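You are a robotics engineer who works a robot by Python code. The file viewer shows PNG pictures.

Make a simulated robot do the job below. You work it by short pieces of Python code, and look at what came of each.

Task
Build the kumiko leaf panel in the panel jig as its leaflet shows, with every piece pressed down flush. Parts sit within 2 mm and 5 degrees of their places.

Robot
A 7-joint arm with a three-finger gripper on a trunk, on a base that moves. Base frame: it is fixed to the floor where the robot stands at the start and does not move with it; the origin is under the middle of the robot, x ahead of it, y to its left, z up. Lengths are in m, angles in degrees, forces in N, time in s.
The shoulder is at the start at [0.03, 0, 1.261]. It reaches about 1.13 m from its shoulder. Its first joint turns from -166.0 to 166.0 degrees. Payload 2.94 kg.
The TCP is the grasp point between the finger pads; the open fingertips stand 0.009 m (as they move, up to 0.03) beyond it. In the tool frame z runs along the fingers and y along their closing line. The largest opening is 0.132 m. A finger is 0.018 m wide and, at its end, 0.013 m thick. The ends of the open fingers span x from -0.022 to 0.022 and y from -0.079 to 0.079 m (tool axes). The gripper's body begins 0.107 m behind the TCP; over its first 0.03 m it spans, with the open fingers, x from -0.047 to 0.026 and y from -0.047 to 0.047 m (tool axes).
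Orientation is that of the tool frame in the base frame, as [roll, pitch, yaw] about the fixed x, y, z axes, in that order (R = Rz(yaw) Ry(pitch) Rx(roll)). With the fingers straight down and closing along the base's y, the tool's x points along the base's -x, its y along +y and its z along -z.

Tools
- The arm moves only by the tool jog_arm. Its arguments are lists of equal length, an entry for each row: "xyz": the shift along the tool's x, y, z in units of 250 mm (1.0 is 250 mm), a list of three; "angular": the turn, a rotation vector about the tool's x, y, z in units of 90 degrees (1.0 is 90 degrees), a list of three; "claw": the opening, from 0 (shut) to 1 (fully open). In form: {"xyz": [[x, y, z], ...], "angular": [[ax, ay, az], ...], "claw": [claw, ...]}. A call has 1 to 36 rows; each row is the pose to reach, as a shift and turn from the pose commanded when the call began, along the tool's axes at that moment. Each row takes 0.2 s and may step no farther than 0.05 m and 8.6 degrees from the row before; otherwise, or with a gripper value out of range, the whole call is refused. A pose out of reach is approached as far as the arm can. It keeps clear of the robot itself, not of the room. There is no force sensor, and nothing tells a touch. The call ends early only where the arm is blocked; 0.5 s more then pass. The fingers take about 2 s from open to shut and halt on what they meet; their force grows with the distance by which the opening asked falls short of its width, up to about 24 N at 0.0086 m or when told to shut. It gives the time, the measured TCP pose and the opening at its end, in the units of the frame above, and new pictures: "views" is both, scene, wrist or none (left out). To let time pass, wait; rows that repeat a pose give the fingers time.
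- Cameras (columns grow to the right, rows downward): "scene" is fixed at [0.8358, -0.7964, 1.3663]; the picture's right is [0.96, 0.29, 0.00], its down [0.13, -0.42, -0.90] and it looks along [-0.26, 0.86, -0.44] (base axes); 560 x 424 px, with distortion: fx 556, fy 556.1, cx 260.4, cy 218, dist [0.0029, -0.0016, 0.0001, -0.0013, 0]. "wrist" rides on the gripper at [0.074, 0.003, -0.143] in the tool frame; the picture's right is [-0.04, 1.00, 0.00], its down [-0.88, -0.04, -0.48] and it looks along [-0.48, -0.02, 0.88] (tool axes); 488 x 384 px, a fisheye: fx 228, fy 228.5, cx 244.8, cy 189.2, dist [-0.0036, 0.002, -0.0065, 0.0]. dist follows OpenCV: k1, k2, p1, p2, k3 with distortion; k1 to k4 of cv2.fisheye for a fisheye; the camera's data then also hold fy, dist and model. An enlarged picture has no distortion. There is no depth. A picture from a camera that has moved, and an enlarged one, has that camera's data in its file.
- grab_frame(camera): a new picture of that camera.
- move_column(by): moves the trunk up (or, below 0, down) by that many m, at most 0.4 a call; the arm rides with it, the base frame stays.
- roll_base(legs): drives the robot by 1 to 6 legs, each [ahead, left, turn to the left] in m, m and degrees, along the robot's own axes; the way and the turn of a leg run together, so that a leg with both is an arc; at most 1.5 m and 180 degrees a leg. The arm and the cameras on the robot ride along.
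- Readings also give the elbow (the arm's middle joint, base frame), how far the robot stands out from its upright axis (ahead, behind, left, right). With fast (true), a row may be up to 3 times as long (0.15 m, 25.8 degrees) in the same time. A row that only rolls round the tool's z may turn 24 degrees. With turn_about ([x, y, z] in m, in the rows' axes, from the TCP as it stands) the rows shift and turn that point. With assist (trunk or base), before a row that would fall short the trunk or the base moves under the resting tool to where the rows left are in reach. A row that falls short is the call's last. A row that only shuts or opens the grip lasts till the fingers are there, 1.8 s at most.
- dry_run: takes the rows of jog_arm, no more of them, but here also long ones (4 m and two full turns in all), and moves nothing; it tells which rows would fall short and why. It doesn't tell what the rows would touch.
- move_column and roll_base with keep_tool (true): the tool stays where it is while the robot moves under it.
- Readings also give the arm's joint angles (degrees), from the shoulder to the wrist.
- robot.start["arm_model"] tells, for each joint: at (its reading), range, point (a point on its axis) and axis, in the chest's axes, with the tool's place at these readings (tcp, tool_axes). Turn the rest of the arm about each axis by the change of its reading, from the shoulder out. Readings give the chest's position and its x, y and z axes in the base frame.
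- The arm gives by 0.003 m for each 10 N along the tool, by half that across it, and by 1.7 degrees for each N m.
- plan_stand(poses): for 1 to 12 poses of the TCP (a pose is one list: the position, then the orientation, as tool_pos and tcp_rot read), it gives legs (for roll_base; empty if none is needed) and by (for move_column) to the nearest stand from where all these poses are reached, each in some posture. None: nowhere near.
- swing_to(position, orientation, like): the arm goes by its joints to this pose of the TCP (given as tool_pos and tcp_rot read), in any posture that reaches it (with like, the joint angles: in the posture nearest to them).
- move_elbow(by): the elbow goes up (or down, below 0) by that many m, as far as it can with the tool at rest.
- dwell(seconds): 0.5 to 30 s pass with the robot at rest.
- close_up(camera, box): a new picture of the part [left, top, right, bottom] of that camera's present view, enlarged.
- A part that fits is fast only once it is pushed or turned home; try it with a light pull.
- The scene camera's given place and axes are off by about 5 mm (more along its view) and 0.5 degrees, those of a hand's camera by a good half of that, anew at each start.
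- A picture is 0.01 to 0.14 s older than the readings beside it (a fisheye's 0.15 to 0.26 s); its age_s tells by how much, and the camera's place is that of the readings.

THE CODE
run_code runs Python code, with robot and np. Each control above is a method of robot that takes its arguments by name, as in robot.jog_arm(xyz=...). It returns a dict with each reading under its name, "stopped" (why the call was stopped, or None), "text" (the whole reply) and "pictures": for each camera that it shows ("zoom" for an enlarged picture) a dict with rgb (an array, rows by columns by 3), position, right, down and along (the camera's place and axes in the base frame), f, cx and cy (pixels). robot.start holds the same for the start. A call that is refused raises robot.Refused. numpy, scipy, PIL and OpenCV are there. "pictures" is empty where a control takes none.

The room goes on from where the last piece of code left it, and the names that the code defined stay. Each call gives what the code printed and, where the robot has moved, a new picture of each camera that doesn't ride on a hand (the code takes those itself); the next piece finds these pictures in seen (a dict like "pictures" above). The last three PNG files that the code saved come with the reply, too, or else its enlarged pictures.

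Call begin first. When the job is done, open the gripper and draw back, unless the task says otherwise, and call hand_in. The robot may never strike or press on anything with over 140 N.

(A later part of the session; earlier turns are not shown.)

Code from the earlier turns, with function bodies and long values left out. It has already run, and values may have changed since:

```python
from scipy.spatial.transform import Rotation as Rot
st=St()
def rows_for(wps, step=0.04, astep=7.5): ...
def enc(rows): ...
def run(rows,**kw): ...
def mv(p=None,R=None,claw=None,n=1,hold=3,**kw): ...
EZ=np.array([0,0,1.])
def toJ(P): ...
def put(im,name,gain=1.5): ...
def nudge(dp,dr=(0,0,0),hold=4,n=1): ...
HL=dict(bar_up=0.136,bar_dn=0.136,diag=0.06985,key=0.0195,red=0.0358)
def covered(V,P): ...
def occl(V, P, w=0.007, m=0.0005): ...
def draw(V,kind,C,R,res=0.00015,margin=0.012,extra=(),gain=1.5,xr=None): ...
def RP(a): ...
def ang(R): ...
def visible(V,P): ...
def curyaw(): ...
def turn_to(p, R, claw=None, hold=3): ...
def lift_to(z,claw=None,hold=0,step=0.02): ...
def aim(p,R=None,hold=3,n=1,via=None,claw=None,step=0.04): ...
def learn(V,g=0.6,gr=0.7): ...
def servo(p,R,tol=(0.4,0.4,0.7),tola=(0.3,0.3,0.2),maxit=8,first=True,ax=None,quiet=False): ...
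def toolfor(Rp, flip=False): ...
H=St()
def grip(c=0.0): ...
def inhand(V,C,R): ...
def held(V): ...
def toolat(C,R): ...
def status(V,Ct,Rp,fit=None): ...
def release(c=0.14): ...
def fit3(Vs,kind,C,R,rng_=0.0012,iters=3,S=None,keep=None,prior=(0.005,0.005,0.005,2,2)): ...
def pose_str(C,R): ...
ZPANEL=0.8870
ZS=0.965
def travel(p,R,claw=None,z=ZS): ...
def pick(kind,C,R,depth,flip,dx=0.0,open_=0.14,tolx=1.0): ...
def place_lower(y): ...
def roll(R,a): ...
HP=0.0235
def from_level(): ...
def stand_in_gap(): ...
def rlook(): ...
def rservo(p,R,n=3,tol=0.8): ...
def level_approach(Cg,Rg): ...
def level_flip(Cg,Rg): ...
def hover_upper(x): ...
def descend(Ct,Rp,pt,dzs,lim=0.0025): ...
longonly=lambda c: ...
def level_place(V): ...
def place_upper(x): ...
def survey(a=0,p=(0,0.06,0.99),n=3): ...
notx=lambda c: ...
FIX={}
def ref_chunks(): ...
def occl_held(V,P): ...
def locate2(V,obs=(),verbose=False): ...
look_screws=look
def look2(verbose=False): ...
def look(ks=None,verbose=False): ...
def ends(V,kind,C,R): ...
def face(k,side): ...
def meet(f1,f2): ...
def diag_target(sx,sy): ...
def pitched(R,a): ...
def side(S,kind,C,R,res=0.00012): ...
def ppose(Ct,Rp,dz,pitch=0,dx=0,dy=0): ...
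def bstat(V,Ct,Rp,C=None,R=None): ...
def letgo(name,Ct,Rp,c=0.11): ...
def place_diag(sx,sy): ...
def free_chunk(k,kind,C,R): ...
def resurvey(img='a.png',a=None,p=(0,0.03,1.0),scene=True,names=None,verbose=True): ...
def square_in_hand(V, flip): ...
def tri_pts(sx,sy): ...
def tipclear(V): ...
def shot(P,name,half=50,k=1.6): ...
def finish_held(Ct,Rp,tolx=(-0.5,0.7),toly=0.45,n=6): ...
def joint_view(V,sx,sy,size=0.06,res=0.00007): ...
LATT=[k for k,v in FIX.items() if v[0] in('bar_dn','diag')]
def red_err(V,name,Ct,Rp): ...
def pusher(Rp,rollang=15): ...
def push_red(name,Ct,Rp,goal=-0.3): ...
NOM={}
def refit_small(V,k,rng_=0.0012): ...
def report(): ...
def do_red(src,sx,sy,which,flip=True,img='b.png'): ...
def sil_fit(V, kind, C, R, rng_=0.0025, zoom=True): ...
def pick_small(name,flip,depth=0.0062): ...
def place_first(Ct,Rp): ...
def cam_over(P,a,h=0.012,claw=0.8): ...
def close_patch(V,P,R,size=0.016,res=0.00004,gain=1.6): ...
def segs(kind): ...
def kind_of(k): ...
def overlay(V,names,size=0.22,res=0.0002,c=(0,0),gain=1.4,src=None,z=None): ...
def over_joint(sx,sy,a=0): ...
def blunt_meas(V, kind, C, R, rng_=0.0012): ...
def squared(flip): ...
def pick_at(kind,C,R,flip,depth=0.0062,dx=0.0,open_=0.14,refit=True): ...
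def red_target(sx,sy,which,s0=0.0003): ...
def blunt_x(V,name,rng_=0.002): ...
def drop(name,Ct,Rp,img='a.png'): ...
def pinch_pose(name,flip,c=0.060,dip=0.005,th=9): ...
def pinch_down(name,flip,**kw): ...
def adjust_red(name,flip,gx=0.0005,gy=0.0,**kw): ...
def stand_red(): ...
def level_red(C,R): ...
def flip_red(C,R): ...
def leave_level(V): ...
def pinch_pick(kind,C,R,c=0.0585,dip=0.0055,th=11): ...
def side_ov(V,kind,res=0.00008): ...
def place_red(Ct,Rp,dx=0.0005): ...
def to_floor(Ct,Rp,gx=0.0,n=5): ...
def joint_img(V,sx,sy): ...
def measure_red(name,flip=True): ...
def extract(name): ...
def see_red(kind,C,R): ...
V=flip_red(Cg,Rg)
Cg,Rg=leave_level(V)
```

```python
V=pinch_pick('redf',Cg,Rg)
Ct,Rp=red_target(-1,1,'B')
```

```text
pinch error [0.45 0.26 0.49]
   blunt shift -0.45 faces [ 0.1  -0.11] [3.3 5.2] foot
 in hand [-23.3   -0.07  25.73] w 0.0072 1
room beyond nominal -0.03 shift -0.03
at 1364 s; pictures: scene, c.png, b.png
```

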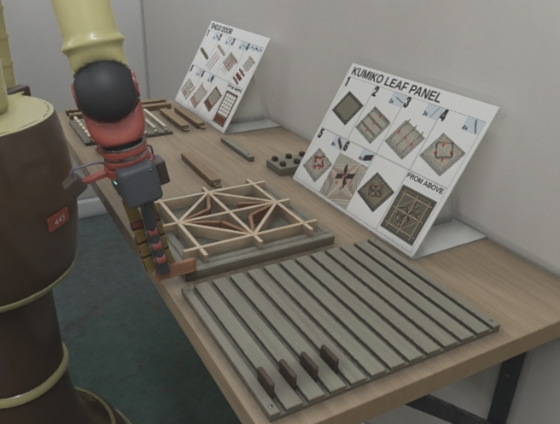

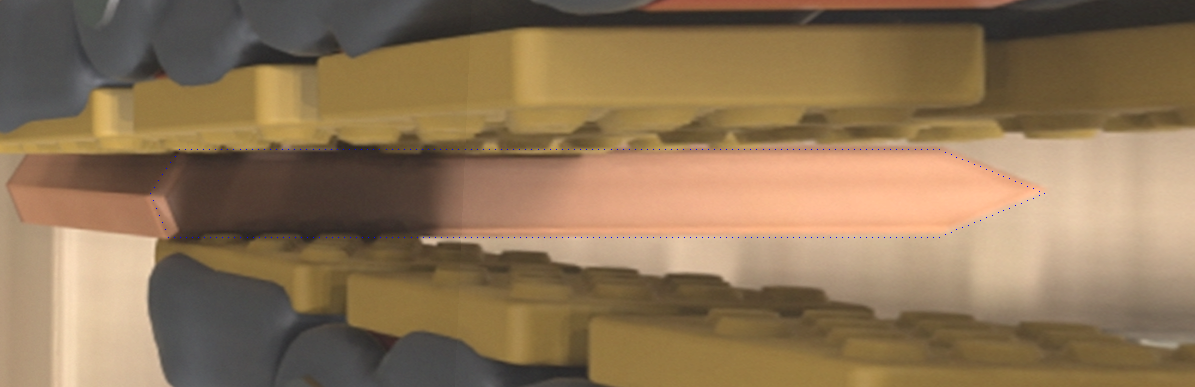

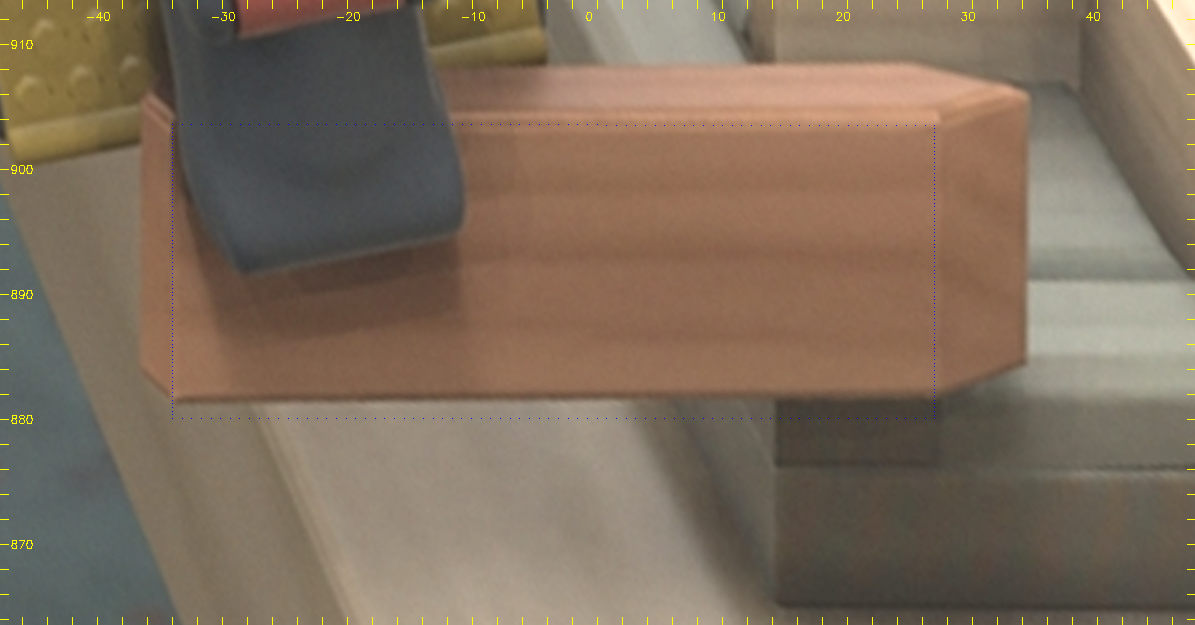

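```python
V=place_red(Ct,Rp)
```

```text
Traceback (most recent call last):
  File "code103", line 1, in <module>
    V=place_red(Ct,Rp)
  File "code88", line 4, in place_red
    if np.linalg.norm(st.p-st.off-p)>0.02: travel(p,Rt)
                                           ~~~~~~^^^^^^
  File "code36", line 4, in travel
    turn_to(np.array([p[0],p[1],z])+st.off*[1,1,0],st.roff@R,claw,hold=0)
    ~~~~~~~^^^^^^^^^^^^^^^^^^^^^^^^^^^^^^^^^^^^^^^^^^^^^^^^^^^^^^^^^^^^^^
  File "code31", line 22, in turn_to
    da=min(opts,key=abs); n=int(abs(da)//100)+1; wps=[]
ValueError: min() iterable argument is empty
at 1366 s; pictures: scene
```

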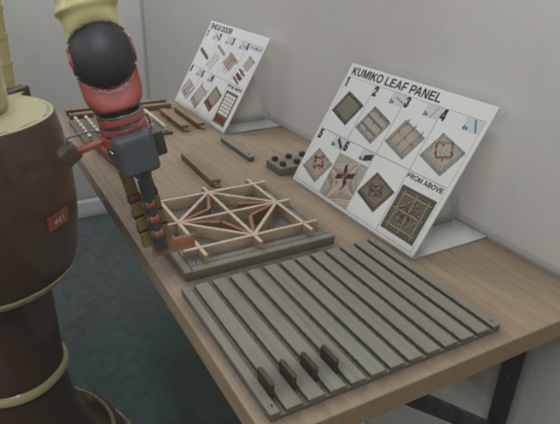

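```python
print(st.last['joint angles'])
p,Rt=toolat(*ppose(Ct,Rp,HP+0.0060,-3.5,-0.002))
R_=st.roff@Rt
j7=st.last['joint angles'][6]
da=(ang(R_)-ang(st.R)+180)%360-180
az0=np.degrees(np.arctan2(st.p[1],st.p[0])); az1=np.degrees(np.arctan2(p[1],p[0]))
print(da,az0,az1,[j7-d+az1-az0 for d in (da,da-360,da+360)], ang(R_), ang(st.R), ang(Rp))
for k in robot.start['arm_model']['joints'] if isinstance(robot.start['arm_model'],dict) and 'joints' in robot.start['arm_model'] else [robot.start['arm_model']]: print(k)
```

```text
[21.6, 14.3, 31.7, 113.3, 32.7, 19.2, -97.5]
112.21713350370618 -14.322913013432109 20.61322692240981 [np.float64(-174.78099356786427), np.float64(185.21900643213573), np.float64(-534.7809935678644)] 22.518962450541867 -89.69817105316432 -157.64196908037246
{'at': [27.68, -0.58, 23.16, 113.74, 0.07, 43.58, -27.73], 'range': [[-164.0, 164.0], [-84.0, 118.0], [-26.0, 95.0], [2.0, 147.0], [-164.0, 164.0], [-115.0, 115.0], [-172.0, 172.0]], 'point': [[0.0267, 0.0004, -0.1768], [0.0261, 0.0005, 0.0012], [0.0234, 0.0016, 0.2247], [0.1329, -0.056, 0.4156], [0.2405, -0.1124, 0.3491], [0.4128, -0.2025, 0.1467], [0.4132, -0.2025, 0.0767]], 'axis': [[0.0031, -0.0004, -1.0], [0.4645, 0.8856, 0.0011], [0.4645, 0.8856, 0.0011], [0.4645, 0.8856, 0.0011], [0.6138, -0.3211, -0.7212], [0.4653, 0.8851, 0.002], [0.0051, -0.0004, -1.0]], 'slides': [False, False, False, False, False, False, False], 'tcp': [0.4142, -0.2026, -0.1213], 'tool_axes': [[-1.0, -0.0001, -0.0051], [-0.0001, 1.0, -0.0004], [0.0051, -0.0004, -1.0]]}
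at 1366 s; pictures: none, as the robot has not moved
```

```python
Rmid=Rot.from_euler('z',-25,degrees=True).as_matrix()@Rt
travel(p,Rmid)
nudge(np.zeros(3),hold=3)
print(st.last['joint angles'])
```

```text
[-18.3, 19.7, 31.5, 102.0, 13.3, 30.2, -125.2]
at 1371 s; pictures: scene
```

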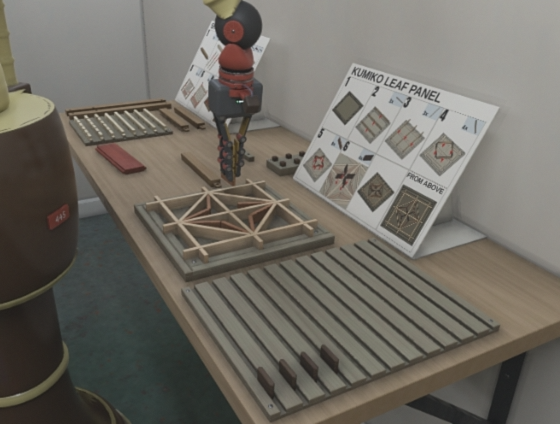

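```python
travel(p,Rt)
V=place_red(Ct,Rp)
print(st.last['joint angles'])
```

```text
feet -x [-1.88  0.34  1.82] +x [-2.    0.65 -2.29] load [ 0.1 -0.2 -0.4] 87/117
  feet -x [ 1.37 -0.26  2.32] +x [ 1.25 -0.04 -1.85] load [-0.7  0.5 -0.9] 75/117
  feet -x [-0.92 -0.34 -3.31] +x [-0.92 -0.65 -3.27] load [ 1.4  0.3 -1.2] 89/116
[-17.7, 25.9, 32.8, 95.8, 13.1, 34.3, -150.4]
at 1380 s; pictures: scene, a.png
```

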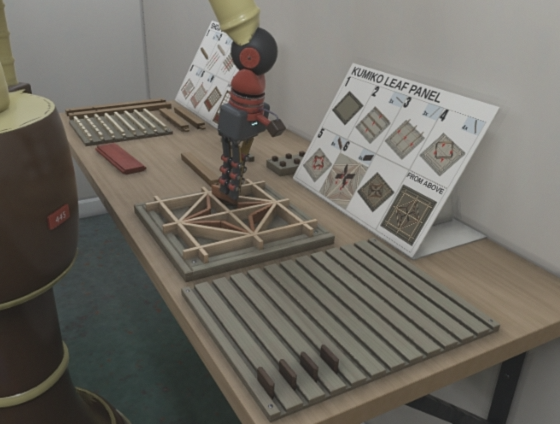

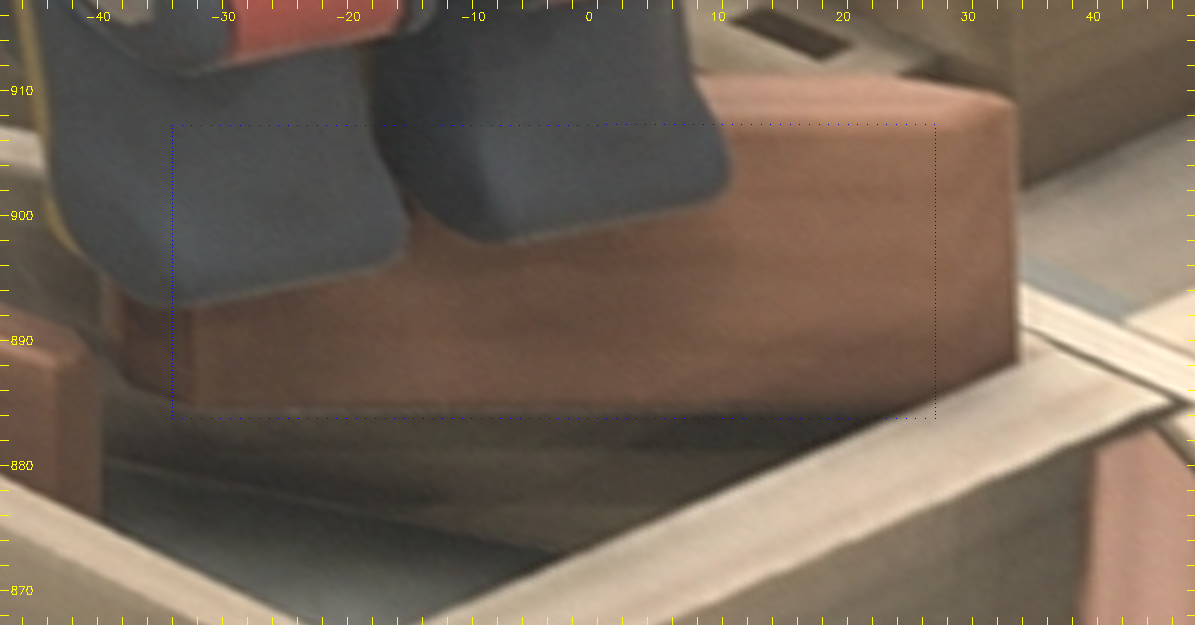

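```python
V=to_floor(Ct,Rp)
V=drop('R-+B',Ct,Rp,'b.png'); print(blunt_x(V,'R-+A')); put(joint_img(V,-1,1),'a.png',1)
```

```text
feet -x [  0.12   0.12 -13.98] +x [  0.12  -0.21 -13.89] load [-0.3 -0.1 -0.5] 77/110
  feet -x [ -0.28   0.22 -22.54] +x [ -0.28  -0.07 -22.38] load [ 0.4 -0.2 -0.8] 77/108
   R-+B blunt end off nominal [-1.67  0.84] yaw -0.04 [ 0.05 -0.05] [9.8 8.8]
   R-+A blunt end off nominal [ 0.51 -2.12] yaw 1.78 [0.49 0.01] [5.6 9.6]
[ 0.5094 -2.1233  0.    ]
at 1387 s; pictures: scene, b.png, a.png
```

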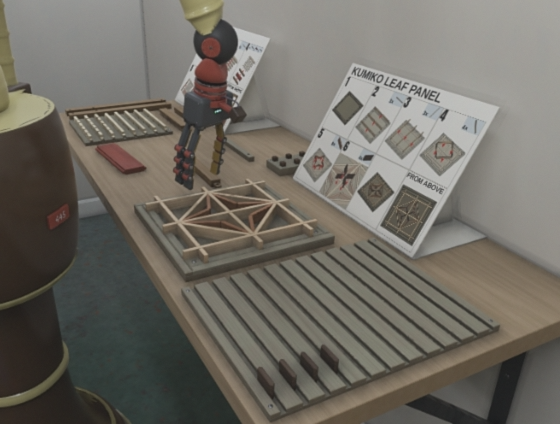

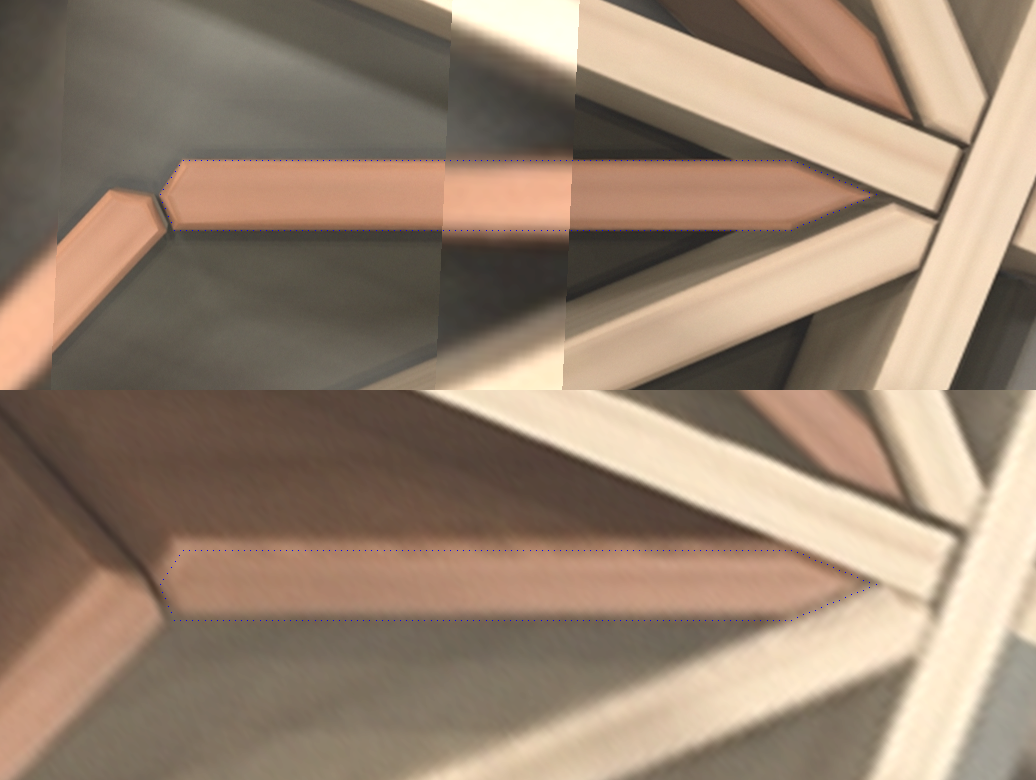

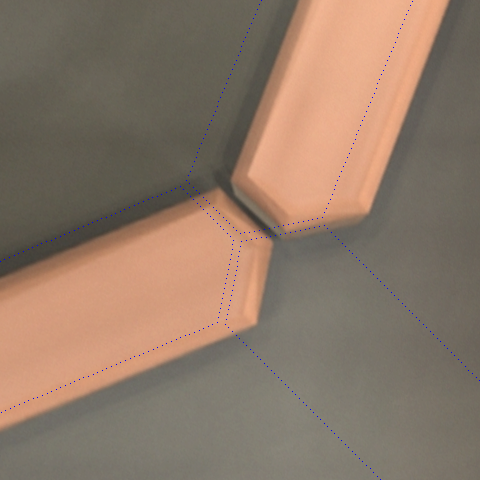

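```python
print(toJ(st.p))
V=look2(True); print(V.ok,V.tp)
print(blunt_x(V,'R-+B')); print(blunt_x(V,'R-+A')); put(joint_img(V,-1,1),'a.png',1)
put(overlay(V,list(NOM),size=0.14,res=0.00015,c=(-0.045,0.045),src=NOM),'b.png',1)
```

```text
[-0.1268 -0.0019  0.9321]
edges 63/83 med 0.07 corr [ 1.17  0.79 -0.1 ] [-0.14  0.08 -0.11]
63/83 [0.4031 0.221  0.9342]
   R-+B blunt end off nominal [-1.53  0.17] yaw -0.13 [ 0.   -0.12] [9.  8.2]
[-1.5342  0.1736  0.    ]
   R-+A blunt end off nominal [ 0.85 -1.74] yaw 2.37 [0.61 0.  ] [5.3 9. ]
[ 0.8526 -1.7425  0.    ]
at 1387 s; pictures: a.png, b.png
```

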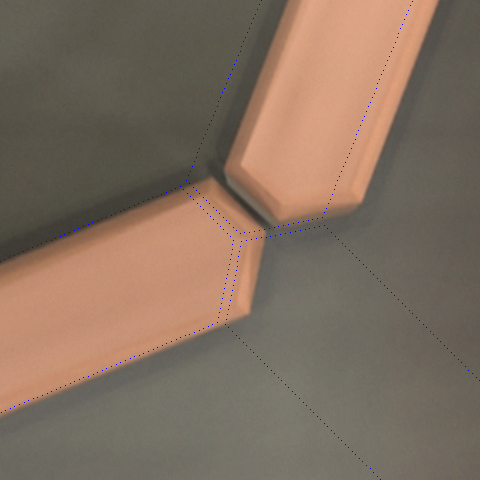

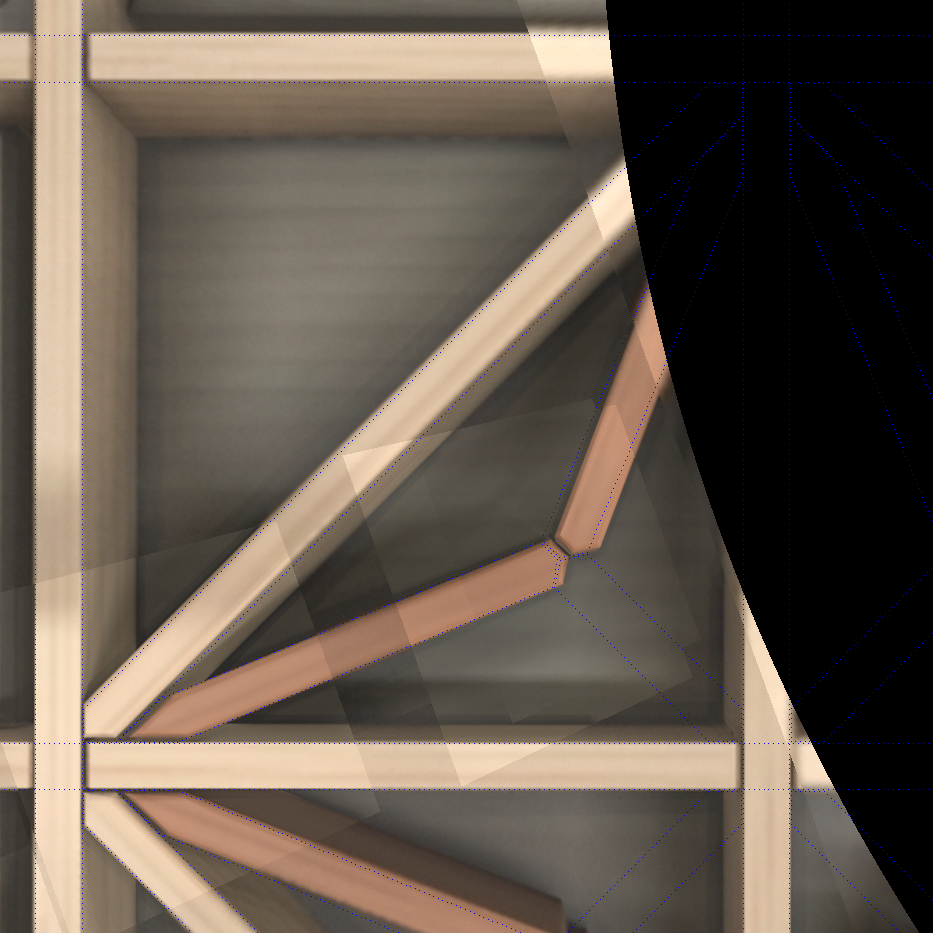

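```python
_look0=look
def look(ks=None,verbose=False):
    p=toJ(st.p)
    if ks is None and abs(p[0])<0.14 and abs(p[1])<0.14: return look2(verbose)
    return look_screws(ks,verbose)
V=adjust_red('R-+B',True,gx=0.0004)
print(blunt_x(V,'R-+A')); put(joint_img(V,-1,1),'a.png',1)
```

```text
  pinch pose error [ 0.45 -0.31 -0.2 ] 76/108
  w 0.0072
  blunt end vs goal [-1.94 -0.2  -0.  ] 77/106
  blunt end vs goal [ 0.09 -0.17  0.61] 79/109
   R-+B blunt end off nominal [ 0.73 -0.43] yaw -0.25 [0.13 0.  ] [5.8 9. ]
   R-+A blunt end off nominal [ 1.21 -1.73] yaw 2.22 [ 0.   -0.42] [8.7 7.2]
[ 1.2089 -1.7254  0.    ]
at 1404 s; pictures: scene, b.png, a.png
```

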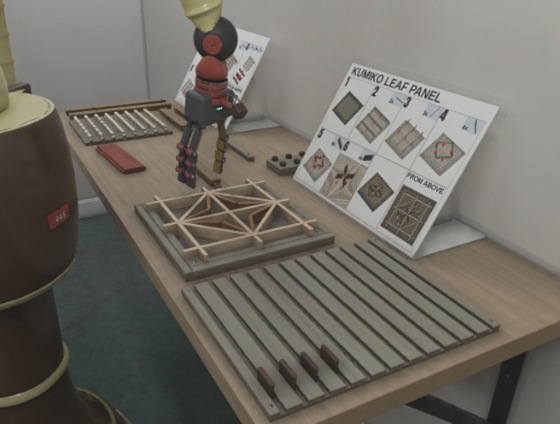

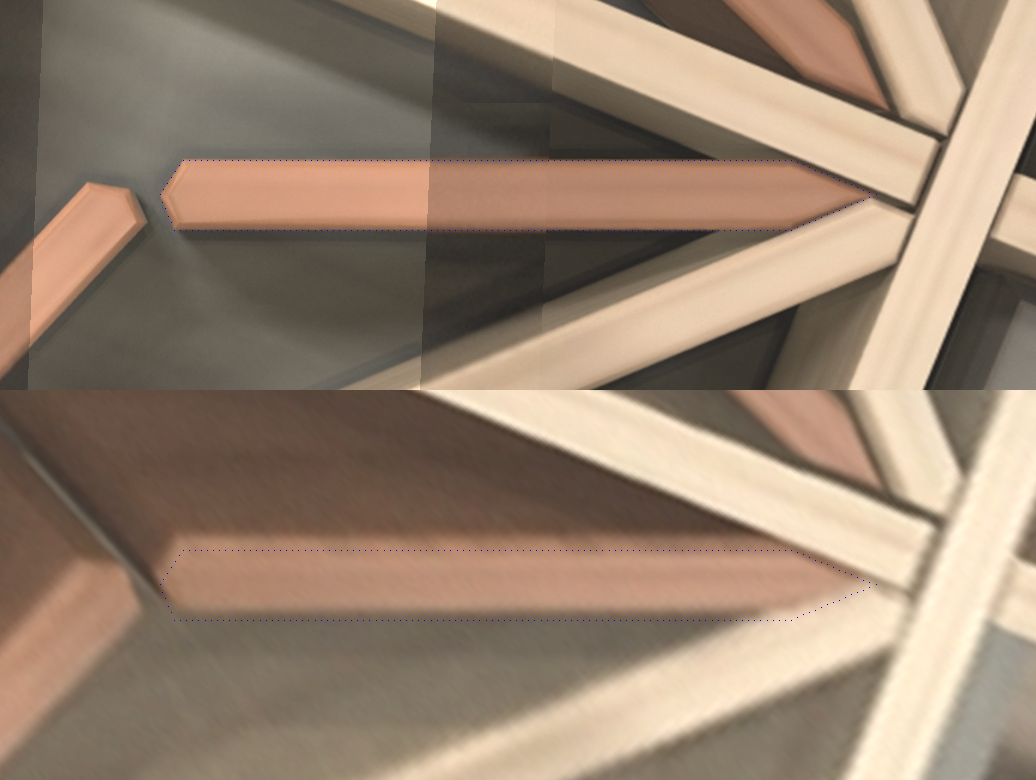

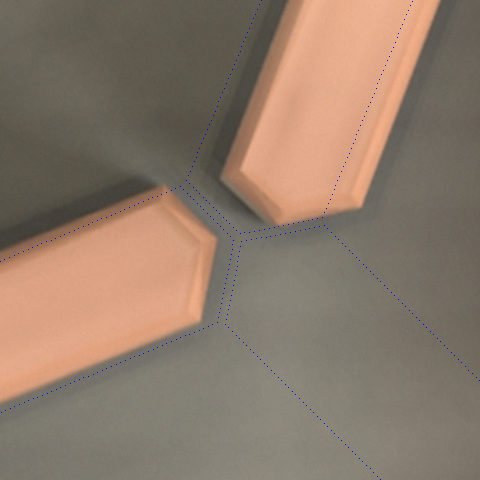

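```python
def adjust_red2(name,flip,gx=0.0004,gy=0.0,**kw):
    V=pinch_down(name,flip,**kw); kind,C,R=FIX[name]; C0,R0=NOM[name]
    w=grip(0.03); V=look(); inhand(V,C,R); H.kind=kind; squared(flip); learn(V,0.6,0.6); print('  w',w)
    Ct=C0+R0[:,0]*gx+R0[:,1]*gy; Bt=Ct-R0[:,0]*HL[kind]; z=V.tp[2]
    for i in range(6):
        Cc,Rc=held(V); B=Cc-Rc[:,0]*HL[kind]; eb=R0.T@(B-Bt)*1000; ya=(ang(Rc)-ang(R0)+180)%360-180; print('  blunt end vs goal',np.round(eb,2),round(ya,2),V.ok)
        if abs(eb[0])<0.4 and abs(eb[1])<0.35 and abs(ya)<0.7: break
        Q=Rot.from_euler('z',-ya,degrees=True).as_matrix()
        p=Bt+Q@(V.tp-B); p[2]=z
        aim(p,Q@V.tR if abs(ya)>=0.7 else None,n=2); V=look(); learn(V,0.4,0)
    Cc,Rc=held(V); Cc=Cc.copy(); Cc[2]=ZPANEL
    return drop(name,Cc,RP(ang(Rc)),'b.png')
print([a for a in dir(V) if not a.startswith('_')])
```

```text
['R', 'box', 'cmd', 'cover', 'fix', 'o', 'ok', 'r', 'rect', 'ref', 'ref0', 'res', 'sample', 'setcam', 'tR', 'tp', 'z0', 'zoom']
at 1404 s; pictures: none, as the robot has not moved
```

```python
V=measure_red('R-+A',True)
V=adjust_red2('R-+A',True,gx=0.0005)
print(blunt_x(V,'R-+B')); put(joint_img(V,-1,1),'a.png',1)
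```

```text
R-+A blunt end off nominal [ 1.21 -1.56] yaw 1.66 [-0.01  0.  ] [ 8.8 10.1]
  pinch pose error [0.47 0.74 7.8 ] 76/108
Traceback (most recent call last):
  File "code113", line 2, in <module>
    V=adjust_red2('R-+A',True,gx=0.0005)
  File "code112", line 3, in adjust_red2
    V=pinch_down(name,flip,**kw); kind,C,R=FIX[name]; C0,R0=NOM[name]
  File "code83", line 10, in pinch_down
    aim(pt+EZ*0.009,n=2); raise RuntimeError('fingers held up')
                          ^^^^^^^^^^^^^^^^^^^^^^^^^^^^^^^^^^^^^
RuntimeError: fingers held up
at 1417 s; pictures: scene, 5009_zoom.png, 5010_zoom.png, 5011_zoom.png
```

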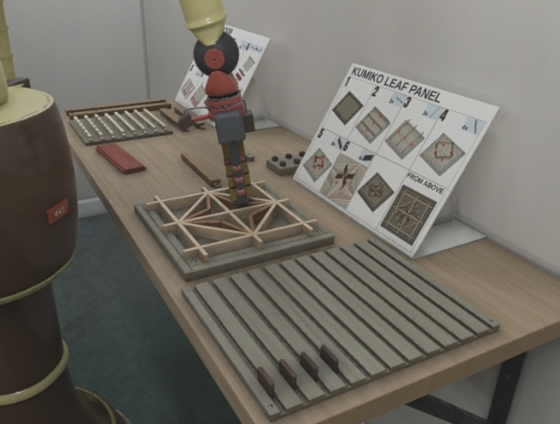

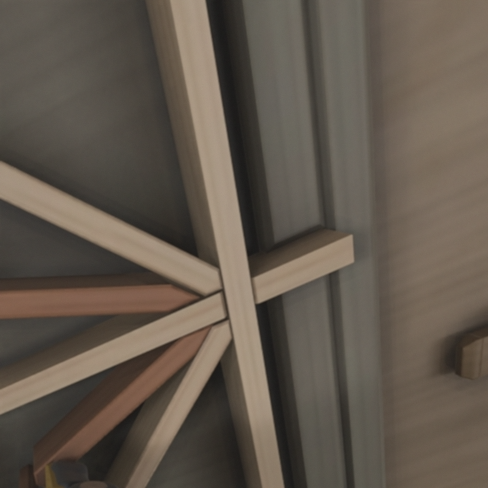

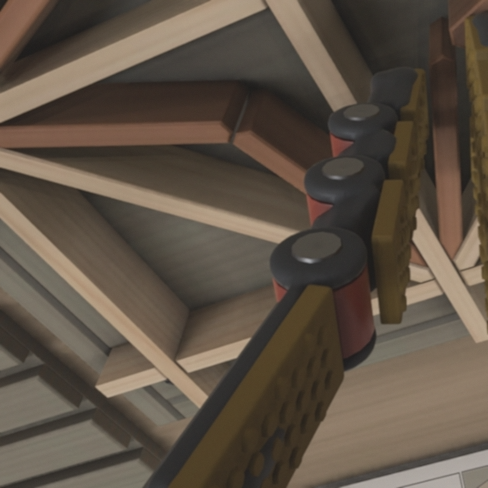

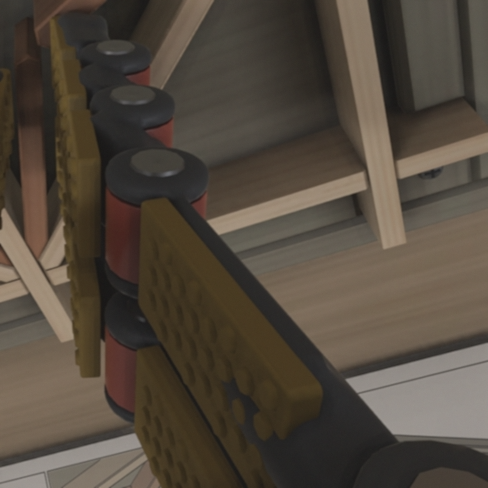

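```python
V=measure_red('R-+A',True); blunt_x(V,'R-+B'); put(joint_img(V,-1,1),'a.png',1)
print(st.last['joint angles'])
pt,Rt=pinch_pose('R-+A',False)
print(toJ(pt), ang(Rt), ang(st.R))
wps=[(st.p+EZ*0.02,st.R,None)]
for i in (1,2):
    wps.append((st.p+(pt+EZ*0.03-st.p)*i/3+EZ*0.01,Rot.from_euler('z',-60*i,degrees=True).as_matrix()@st.R,None))
wps.append((pt+EZ*0.03+st.off,st.roff@Rt,None)); wps.append((pt+st.off,st.roff@Rt,None))
r=robot.dry_run(**enc([(w[0],w[1],0.1) for w in wps])); print(r['text'])
```

```text
R-+A blunt end off nominal [ 1.25 -1.39] yaw 1.51 [-0.01  0.  ] [9.2 9.3]
   R-+B blunt end off nominal [ 1.07 -0.25] yaw -0.21 [0.14 0.  ] [4.4 4.9]
[-20.7, 32.8, 26.4, 92.6, 0.1, 28.1, -3.1]
[-0.0265  0.0389  0.9082] 69.00963526375241 -110.7213996578159
would fall short: row 4, 5 (row 4: joint 7 at its end (1 is at the shoulder); short by 0.001 m and 6.0 degrees; another posture of the arm reaches the last pose; with assist the robot looks for a place from which the rows are in reach)
at 1421 s; pictures: scene, a.png
```

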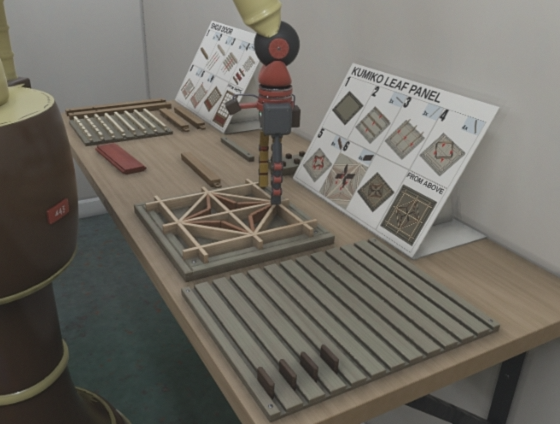

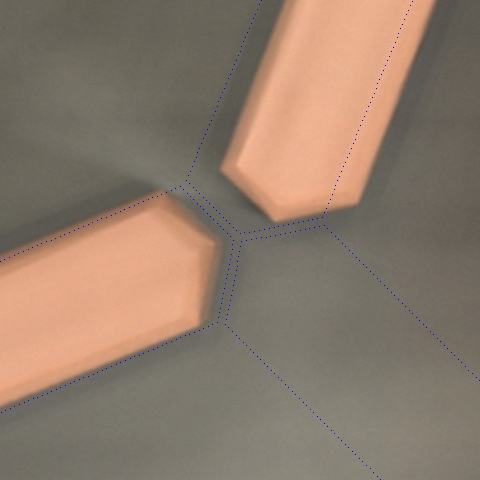

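```python
def dry_to(pt,Rt,sgn=-1):
    wps=[(st.p+EZ*0.02,st.R)]
    for i in (1,2):
        wps.append((st.p+(pt+EZ*0.03-st.p)*i/3+EZ*0.01,Rot.from_euler('z',sgn*60*i,degrees=True).as_matrix()@st.R))
    wps.append((pt+EZ*0.03+st.off,st.roff@Rt)); wps.append((pt+st.off,st.roff@Rt))
    return robot.dry_run(**enc([(w[0],w[1],0.1) for w in wps]))['text']
for th in (0,4,7,9,12):
    pt,Rt=pinch_pose('R-+A',False,th=th); print(th,dry_to(pt,Rt)[:120])
print(st.last['text'])
```

```text
0 would fall short: row 4, 5 (row 4: joint 7 at its end (1 is at the shoulder); short by 0.002 m and 6.0 degrees; the last
4 would fall short: row 5 (row 5: joint 7 at its end (1 is at the shoulder); short by 0.03 m and 2.0 degrees; another post
7 would fall short: row 4 (row 4: joint 7 at its end (1 is at the shoulder); short by 0.001 m and 3.0 degrees; another pos
9 would fall short: row 4, 5 (row 4: joint 7 at its end (1 is at the shoulder); short by 0.001 m and 6.0 degrees; another 
12 every row is in reach
time: 1420.8
tool_pos: [0.5658, 0.2029, 0.9298]
tcp_rot: [180.0, -0.3, -156.4]
gripper_width: 0.0788
joint angles: [-20.7, 32.8, 26.4, 92.6, 0.1, 28.1, -3.1]
elbow: [0.3434, 0.1181, 1.5451]
joints allow a turn about the tool's z of: [170.0, -170.0]
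trunk travel left (down, up): [-0.343, 0.197]
robot x, y, heading: [-0.0012, -0.0001, -0.0]
stands out: [0.629, 0.292, 0.279, 0.27]
chest position: [0.0066, 0.0041, 1.2785]
chest axes: [[1.0, 0.0, -0.0053], [0.0, 1.0, -0.0027], [0.0053, 0.0027, 1.0]]
at 1421 s; pictures: scene
```

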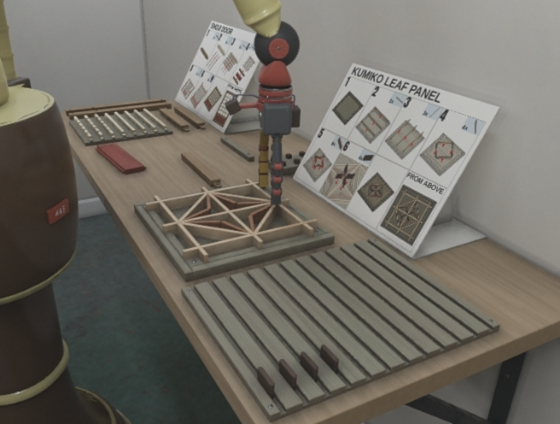

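```python
def turn_to(p,R,claw=None,hold=3):
    j7=st.last['joint angles'][6]
    da=(ang(R)-ang(st.R)+180)%360-180
    az0=np.degrees(np.arctan2(st.p[1],st.p[0])); az1=np.degrees(np.arctan2(p[1],p[0]))
    opts=[d for d in (da,da-360,da+360) if abs(j7-d+az1-az0)<169 or abs(d)<10]
    da=min(opts,key=abs); n=int(abs(da)//100)+1; wps=[]
    for i in range(1,n): wps.append((st.p+(p-st.p)*i/n,Rot.from_euler('z',da*i/n,degrees=True).as_matrix()@st.R,claw))
    rows=rows_for(wps+[(p,R,claw)]); rows+=[rows[-1]]*hold
    return run(rows)
pt,Rt=pinch_pose('R-+A',False,th=15,c=0.0585,dip=0.0055); print(dry_to(pt,Rt)[:120]); print(ZS)
travel(pt,Rot.from_euler('z',30,degrees=True).as_matrix()@Rt,0.082); mv(hold=2); print(st.last['joint angles'])
aim(np.array([pt[0],pt[1],ZS]),Rt); print(st.last['joint angles'])
```

```text
every row is in reach
0.965
[-15.8, 13.4, 39.6, 105.9, 48.3, 13.0, 95.5]
[-20.4, 23.1, 22.4, 118.3, 53.8, 1.5, 123.0]
at 1429 s; pictures: scene
```

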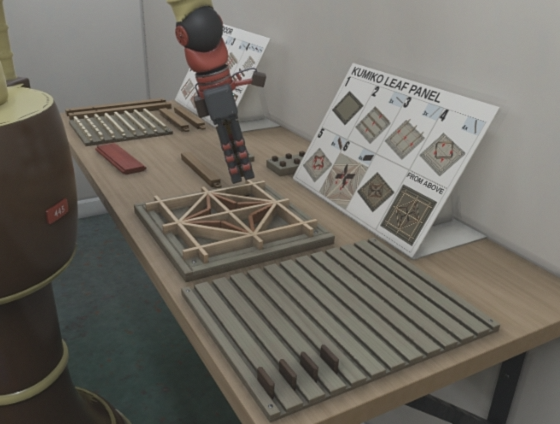

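```python
pt,Rt=pinch_pose('R-+A',False,th=12,c=0.0585,dip=0.0055)
V=servo(pt+EZ*0.0115,Rt,tol=(0.9,0.5,1.0),tola=(0.5,0.6,0.5),maxit=5); print(st.last['joint angles'])
```

```text
servo 0 74/91 [ 1.3  -2.04 -0.56] [ 0.42  0.11 -0.18]
  servo 1 73/97 [-1.16  0.59 -0.08] [ 0.52  0.13 -0.17]
  servo 2 74/98 [ 0.1   0.17 -0.28] [ 0.03 -0.04 -0.28]
[-20.5, 30.9, 20.6, 115.7, 53.8, 0.8, 123.0]
at 1433 s; pictures: scene, 5055_zoom.png, 5056_zoom.png, 5057_zoom.png
```

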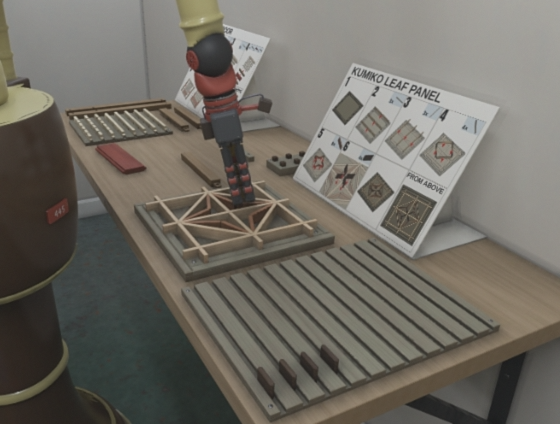

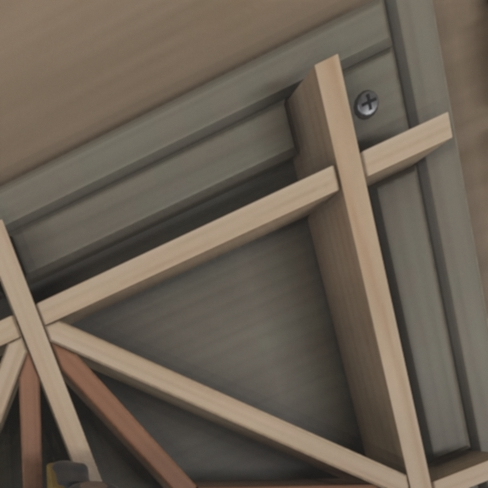

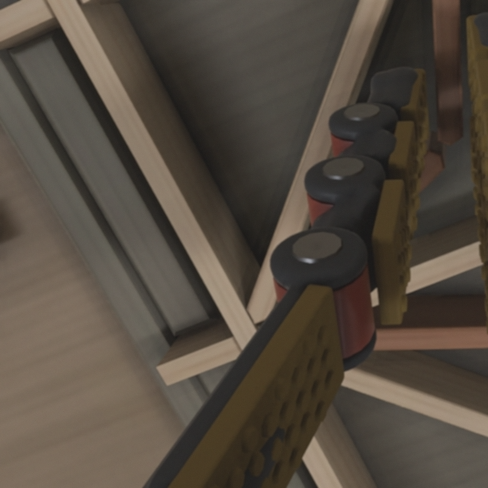

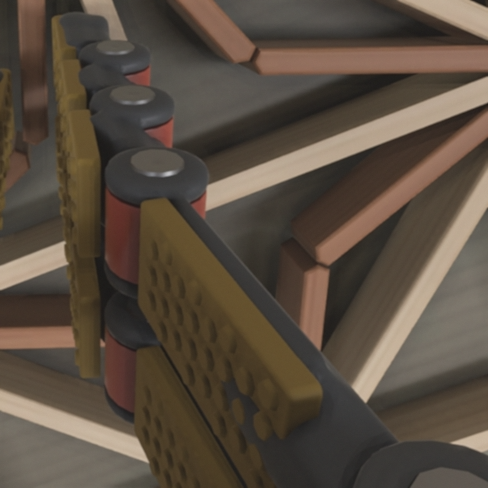

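```python
def pinch_down(name,flip,**kw):
    pt,Rt=pinch_pose(name,flip,**kw)
    if np.linalg.norm(st.p-st.off-pt)>0.015: travel(pt,Rt,0.082)
    V=servo(pt+EZ*0.0105,Rt,tol=(0.9,0.5,1.0),tola=(0.5,0.6,0.5),maxit=6,quiet=True)
    for dz in (0.004,0):
      for i in range(3 if dz==0 else 1):
        aim(pt+EZ*dz,n=2 if i==0 else 1); V=look(); e=FIX[name][2].T@(V.tp-pt-EZ*dz)*1000; print('  pinch pose error',np.round(e,2),V.ok)
        if e[2]>2.0: 
            aim(pt+EZ*0.010,n=2); raise RuntimeError('fingers held up')
        learn(V,0.5 if dz==0 else 0.2,0)
        if abs(e[1])<0.7 and abs(e[2])<0.9: break
    return V
V=adjust_red2('R-+A',False,gx=0.0005,th=12,c=0.0585,dip=0.0055)
print(blunt_x(V,'R-+B')); put(joint_img(V,-1,1),'a.png',1); print(st.last['joint angles'])
```

```text
pinch pose error [ 0.11 -0.38  0.7 ] 74/96
  pinch pose error [-0.04 -0.73  1.37] 73/96
  pinch pose error [-0.97  0.21  0.59] 74/95
  w 0.0071
  blunt end vs goal [ 0.76 -1.76 -0.  ] 1.35 74/95
  blunt end vs goal [-0.52 -0.2   0.1 ] 0.32 79/100
  blunt end vs goal [-0.44  0.04  0.04] 0.33 82/99
  blunt end vs goal [-0.43  0.04  0.  ] 0.33 79/100
  blunt end vs goal [ 0.14 -0.24 -0.04] 0.35 80/95
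   R-+A blunt end off nominal [ 0.88 -0.03] yaw 0.02 [ 0.   -0.02] [7.5 6. ]
   R-+B blunt end off nominal [0.75 0.49] yaw -0.55 [0.07 0.01] [5.2 7. ]
[0.7476 0.4916 0.    ]
[-21.6, 14.7, 40.4, 111.8, 56.6, 0.5, 123.4]
at 1447 s; pictures: scene, b.png, a.png
```

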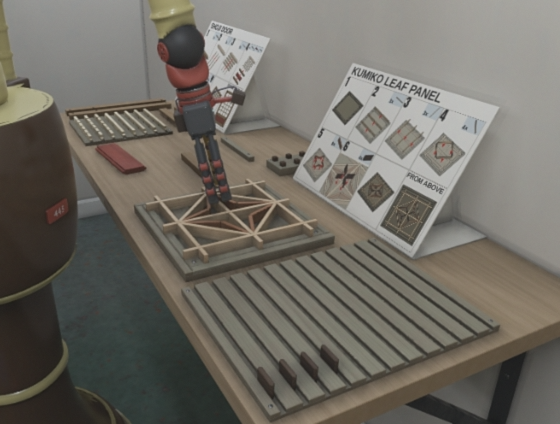

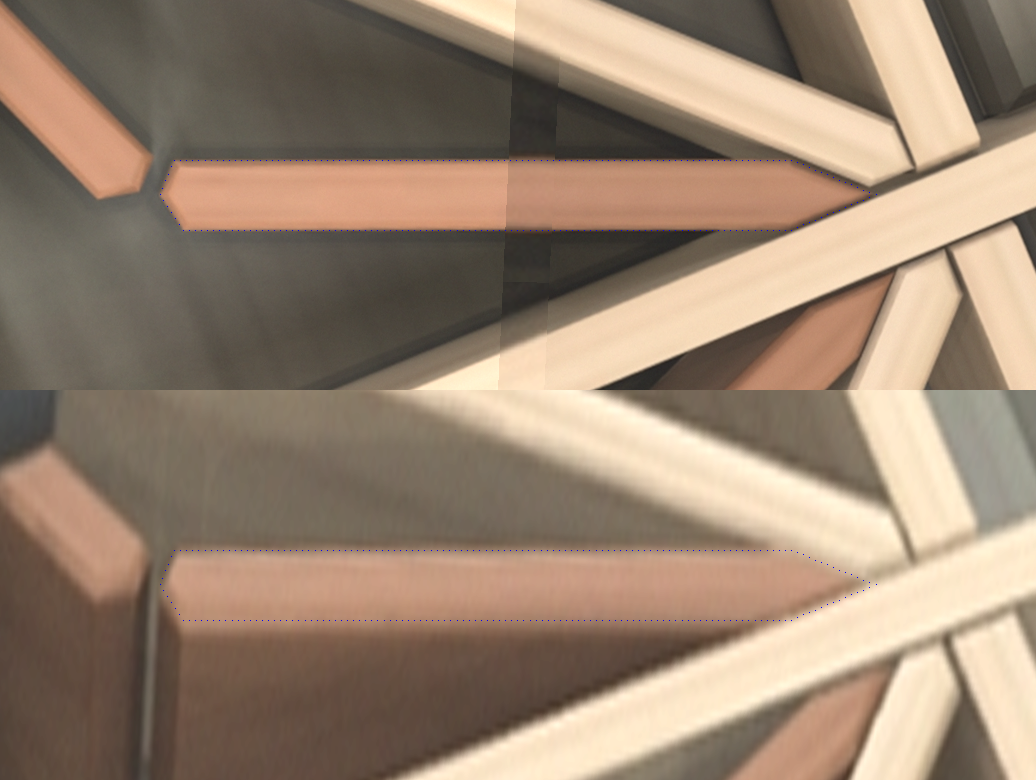

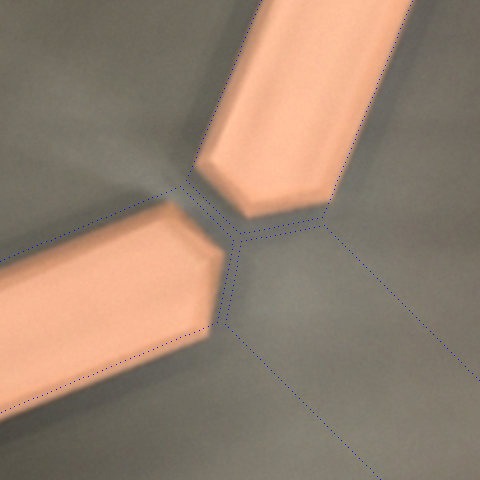

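```python
V=resurvey('c.png',scene=False,names=LATT,verbose=False); print(st.last['joint angles'])
V=extract('R--A'); print(st.last['joint angles'])
```

```text
[-17.9, 23.9, 19.7, 108.2, 0.1, 27.9, -26.7]
   R--A blunt end off nominal [0.26 0.77] yaw -0.65 [0.21 0.01] [6.8 9.3]
  pinch pose error [-0.31 -1.34  0.73] 95/110
  pinch pose error [ 0.03 -0.63  0.4 ] 89/108
w 0.0067
   blunt shift 0.48 faces [ 0.11 -0.11] [5.5 7.2] foot
[-21.6, 25.1, 29.1, 107.6, -16.7, 26.9, 150.9]
at 1479 s; pictures: scene, a.png, c.png, b.png
```

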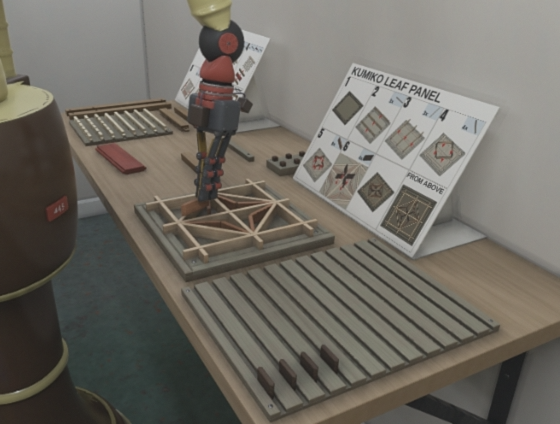

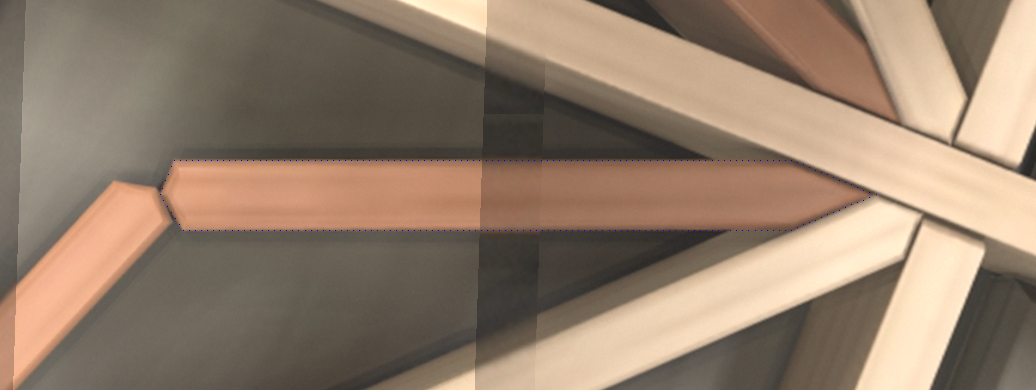

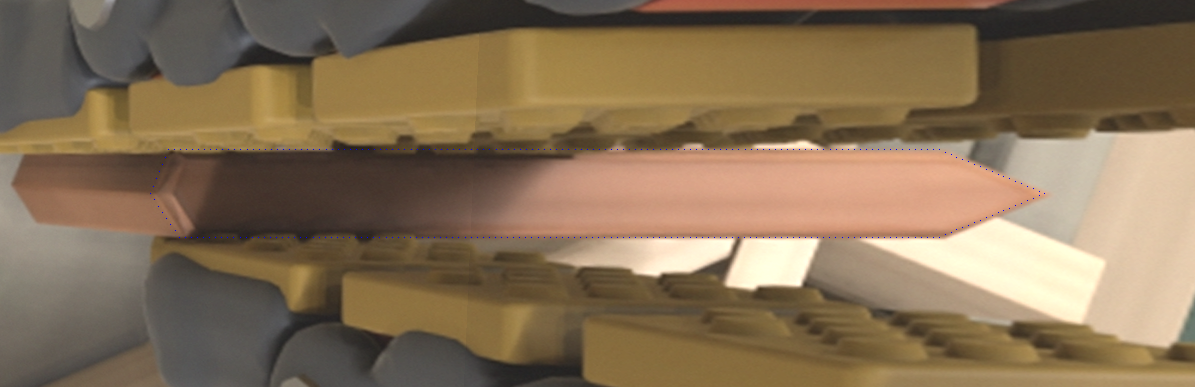

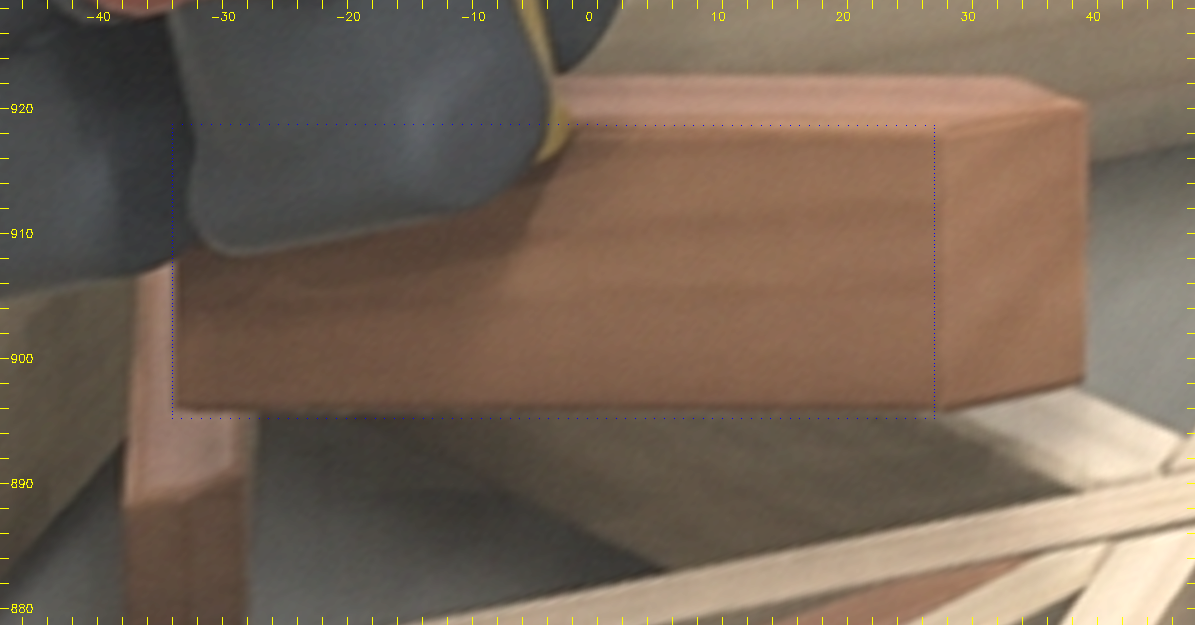

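```python
Cg,Rg=stand_red()
```

```text
tool-held err [1.34 0.1  2.38] tilt/yaw [ 0.11 -0.04 -0.05] load [-1.3 -0.1  0.6] scr 1
tool-held err [ 0.58  0.27 -0.01] tilt/yaw [ 0.17 -0.09  0.01] load [-0.5 -0.2  0.3] scr 1
standing red [ 166.82 -172.    875.1 ] yaw 89.93 pitch 0.00 17 19 2
at 1499 s; pictures: scene, c.png
```

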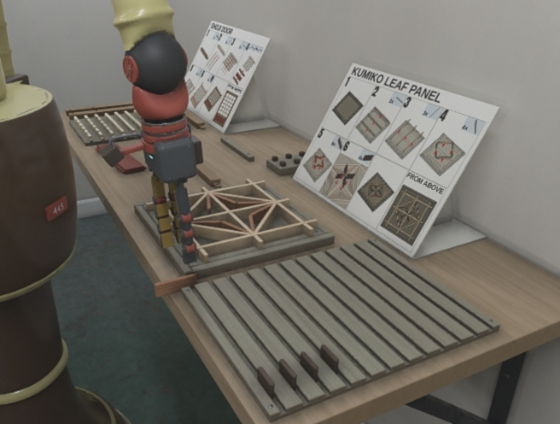

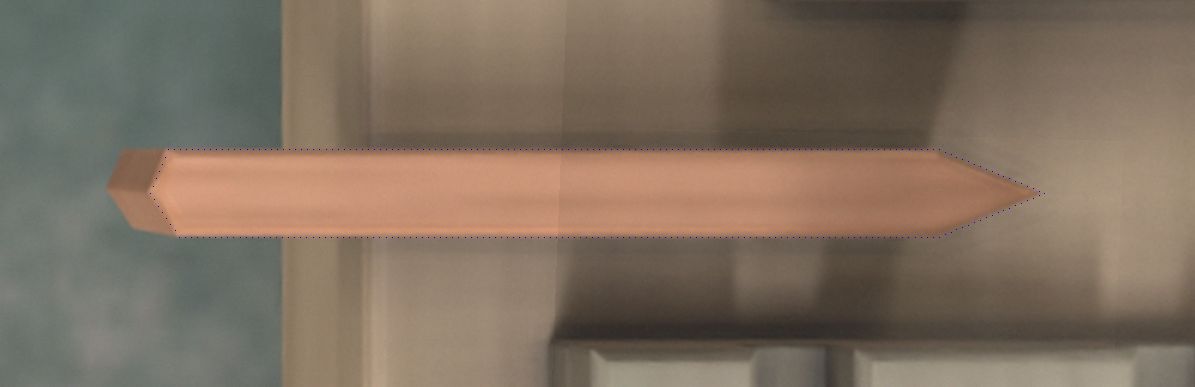

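```python
V=level_red(Cg,Rg)
```

```text
rservo [ -1.5    4.49 -29.97] [ 4.38  0.05 -0.12] -11.6
  rservo [ 0.93 -1.84 -4.04] [ 4.54  0.11 -0.19] -11.2
  rservo [-0.1  -0.82 -0.14] [ 4.49  0.08 -0.18] -11.3
  rservo [-0.8  -1.47  2.15] [ 4.52  0.05 -0.14] -12.2
  rservo [-0.47  0.    0.59] [ 4.48  0.09 -0.19] -12.3
[ 0.1668 -0.2078  0.8633] [ 0.1663 -0.218   0.8639]
at 1511 s; pictures: scene, a.png, b.png
```

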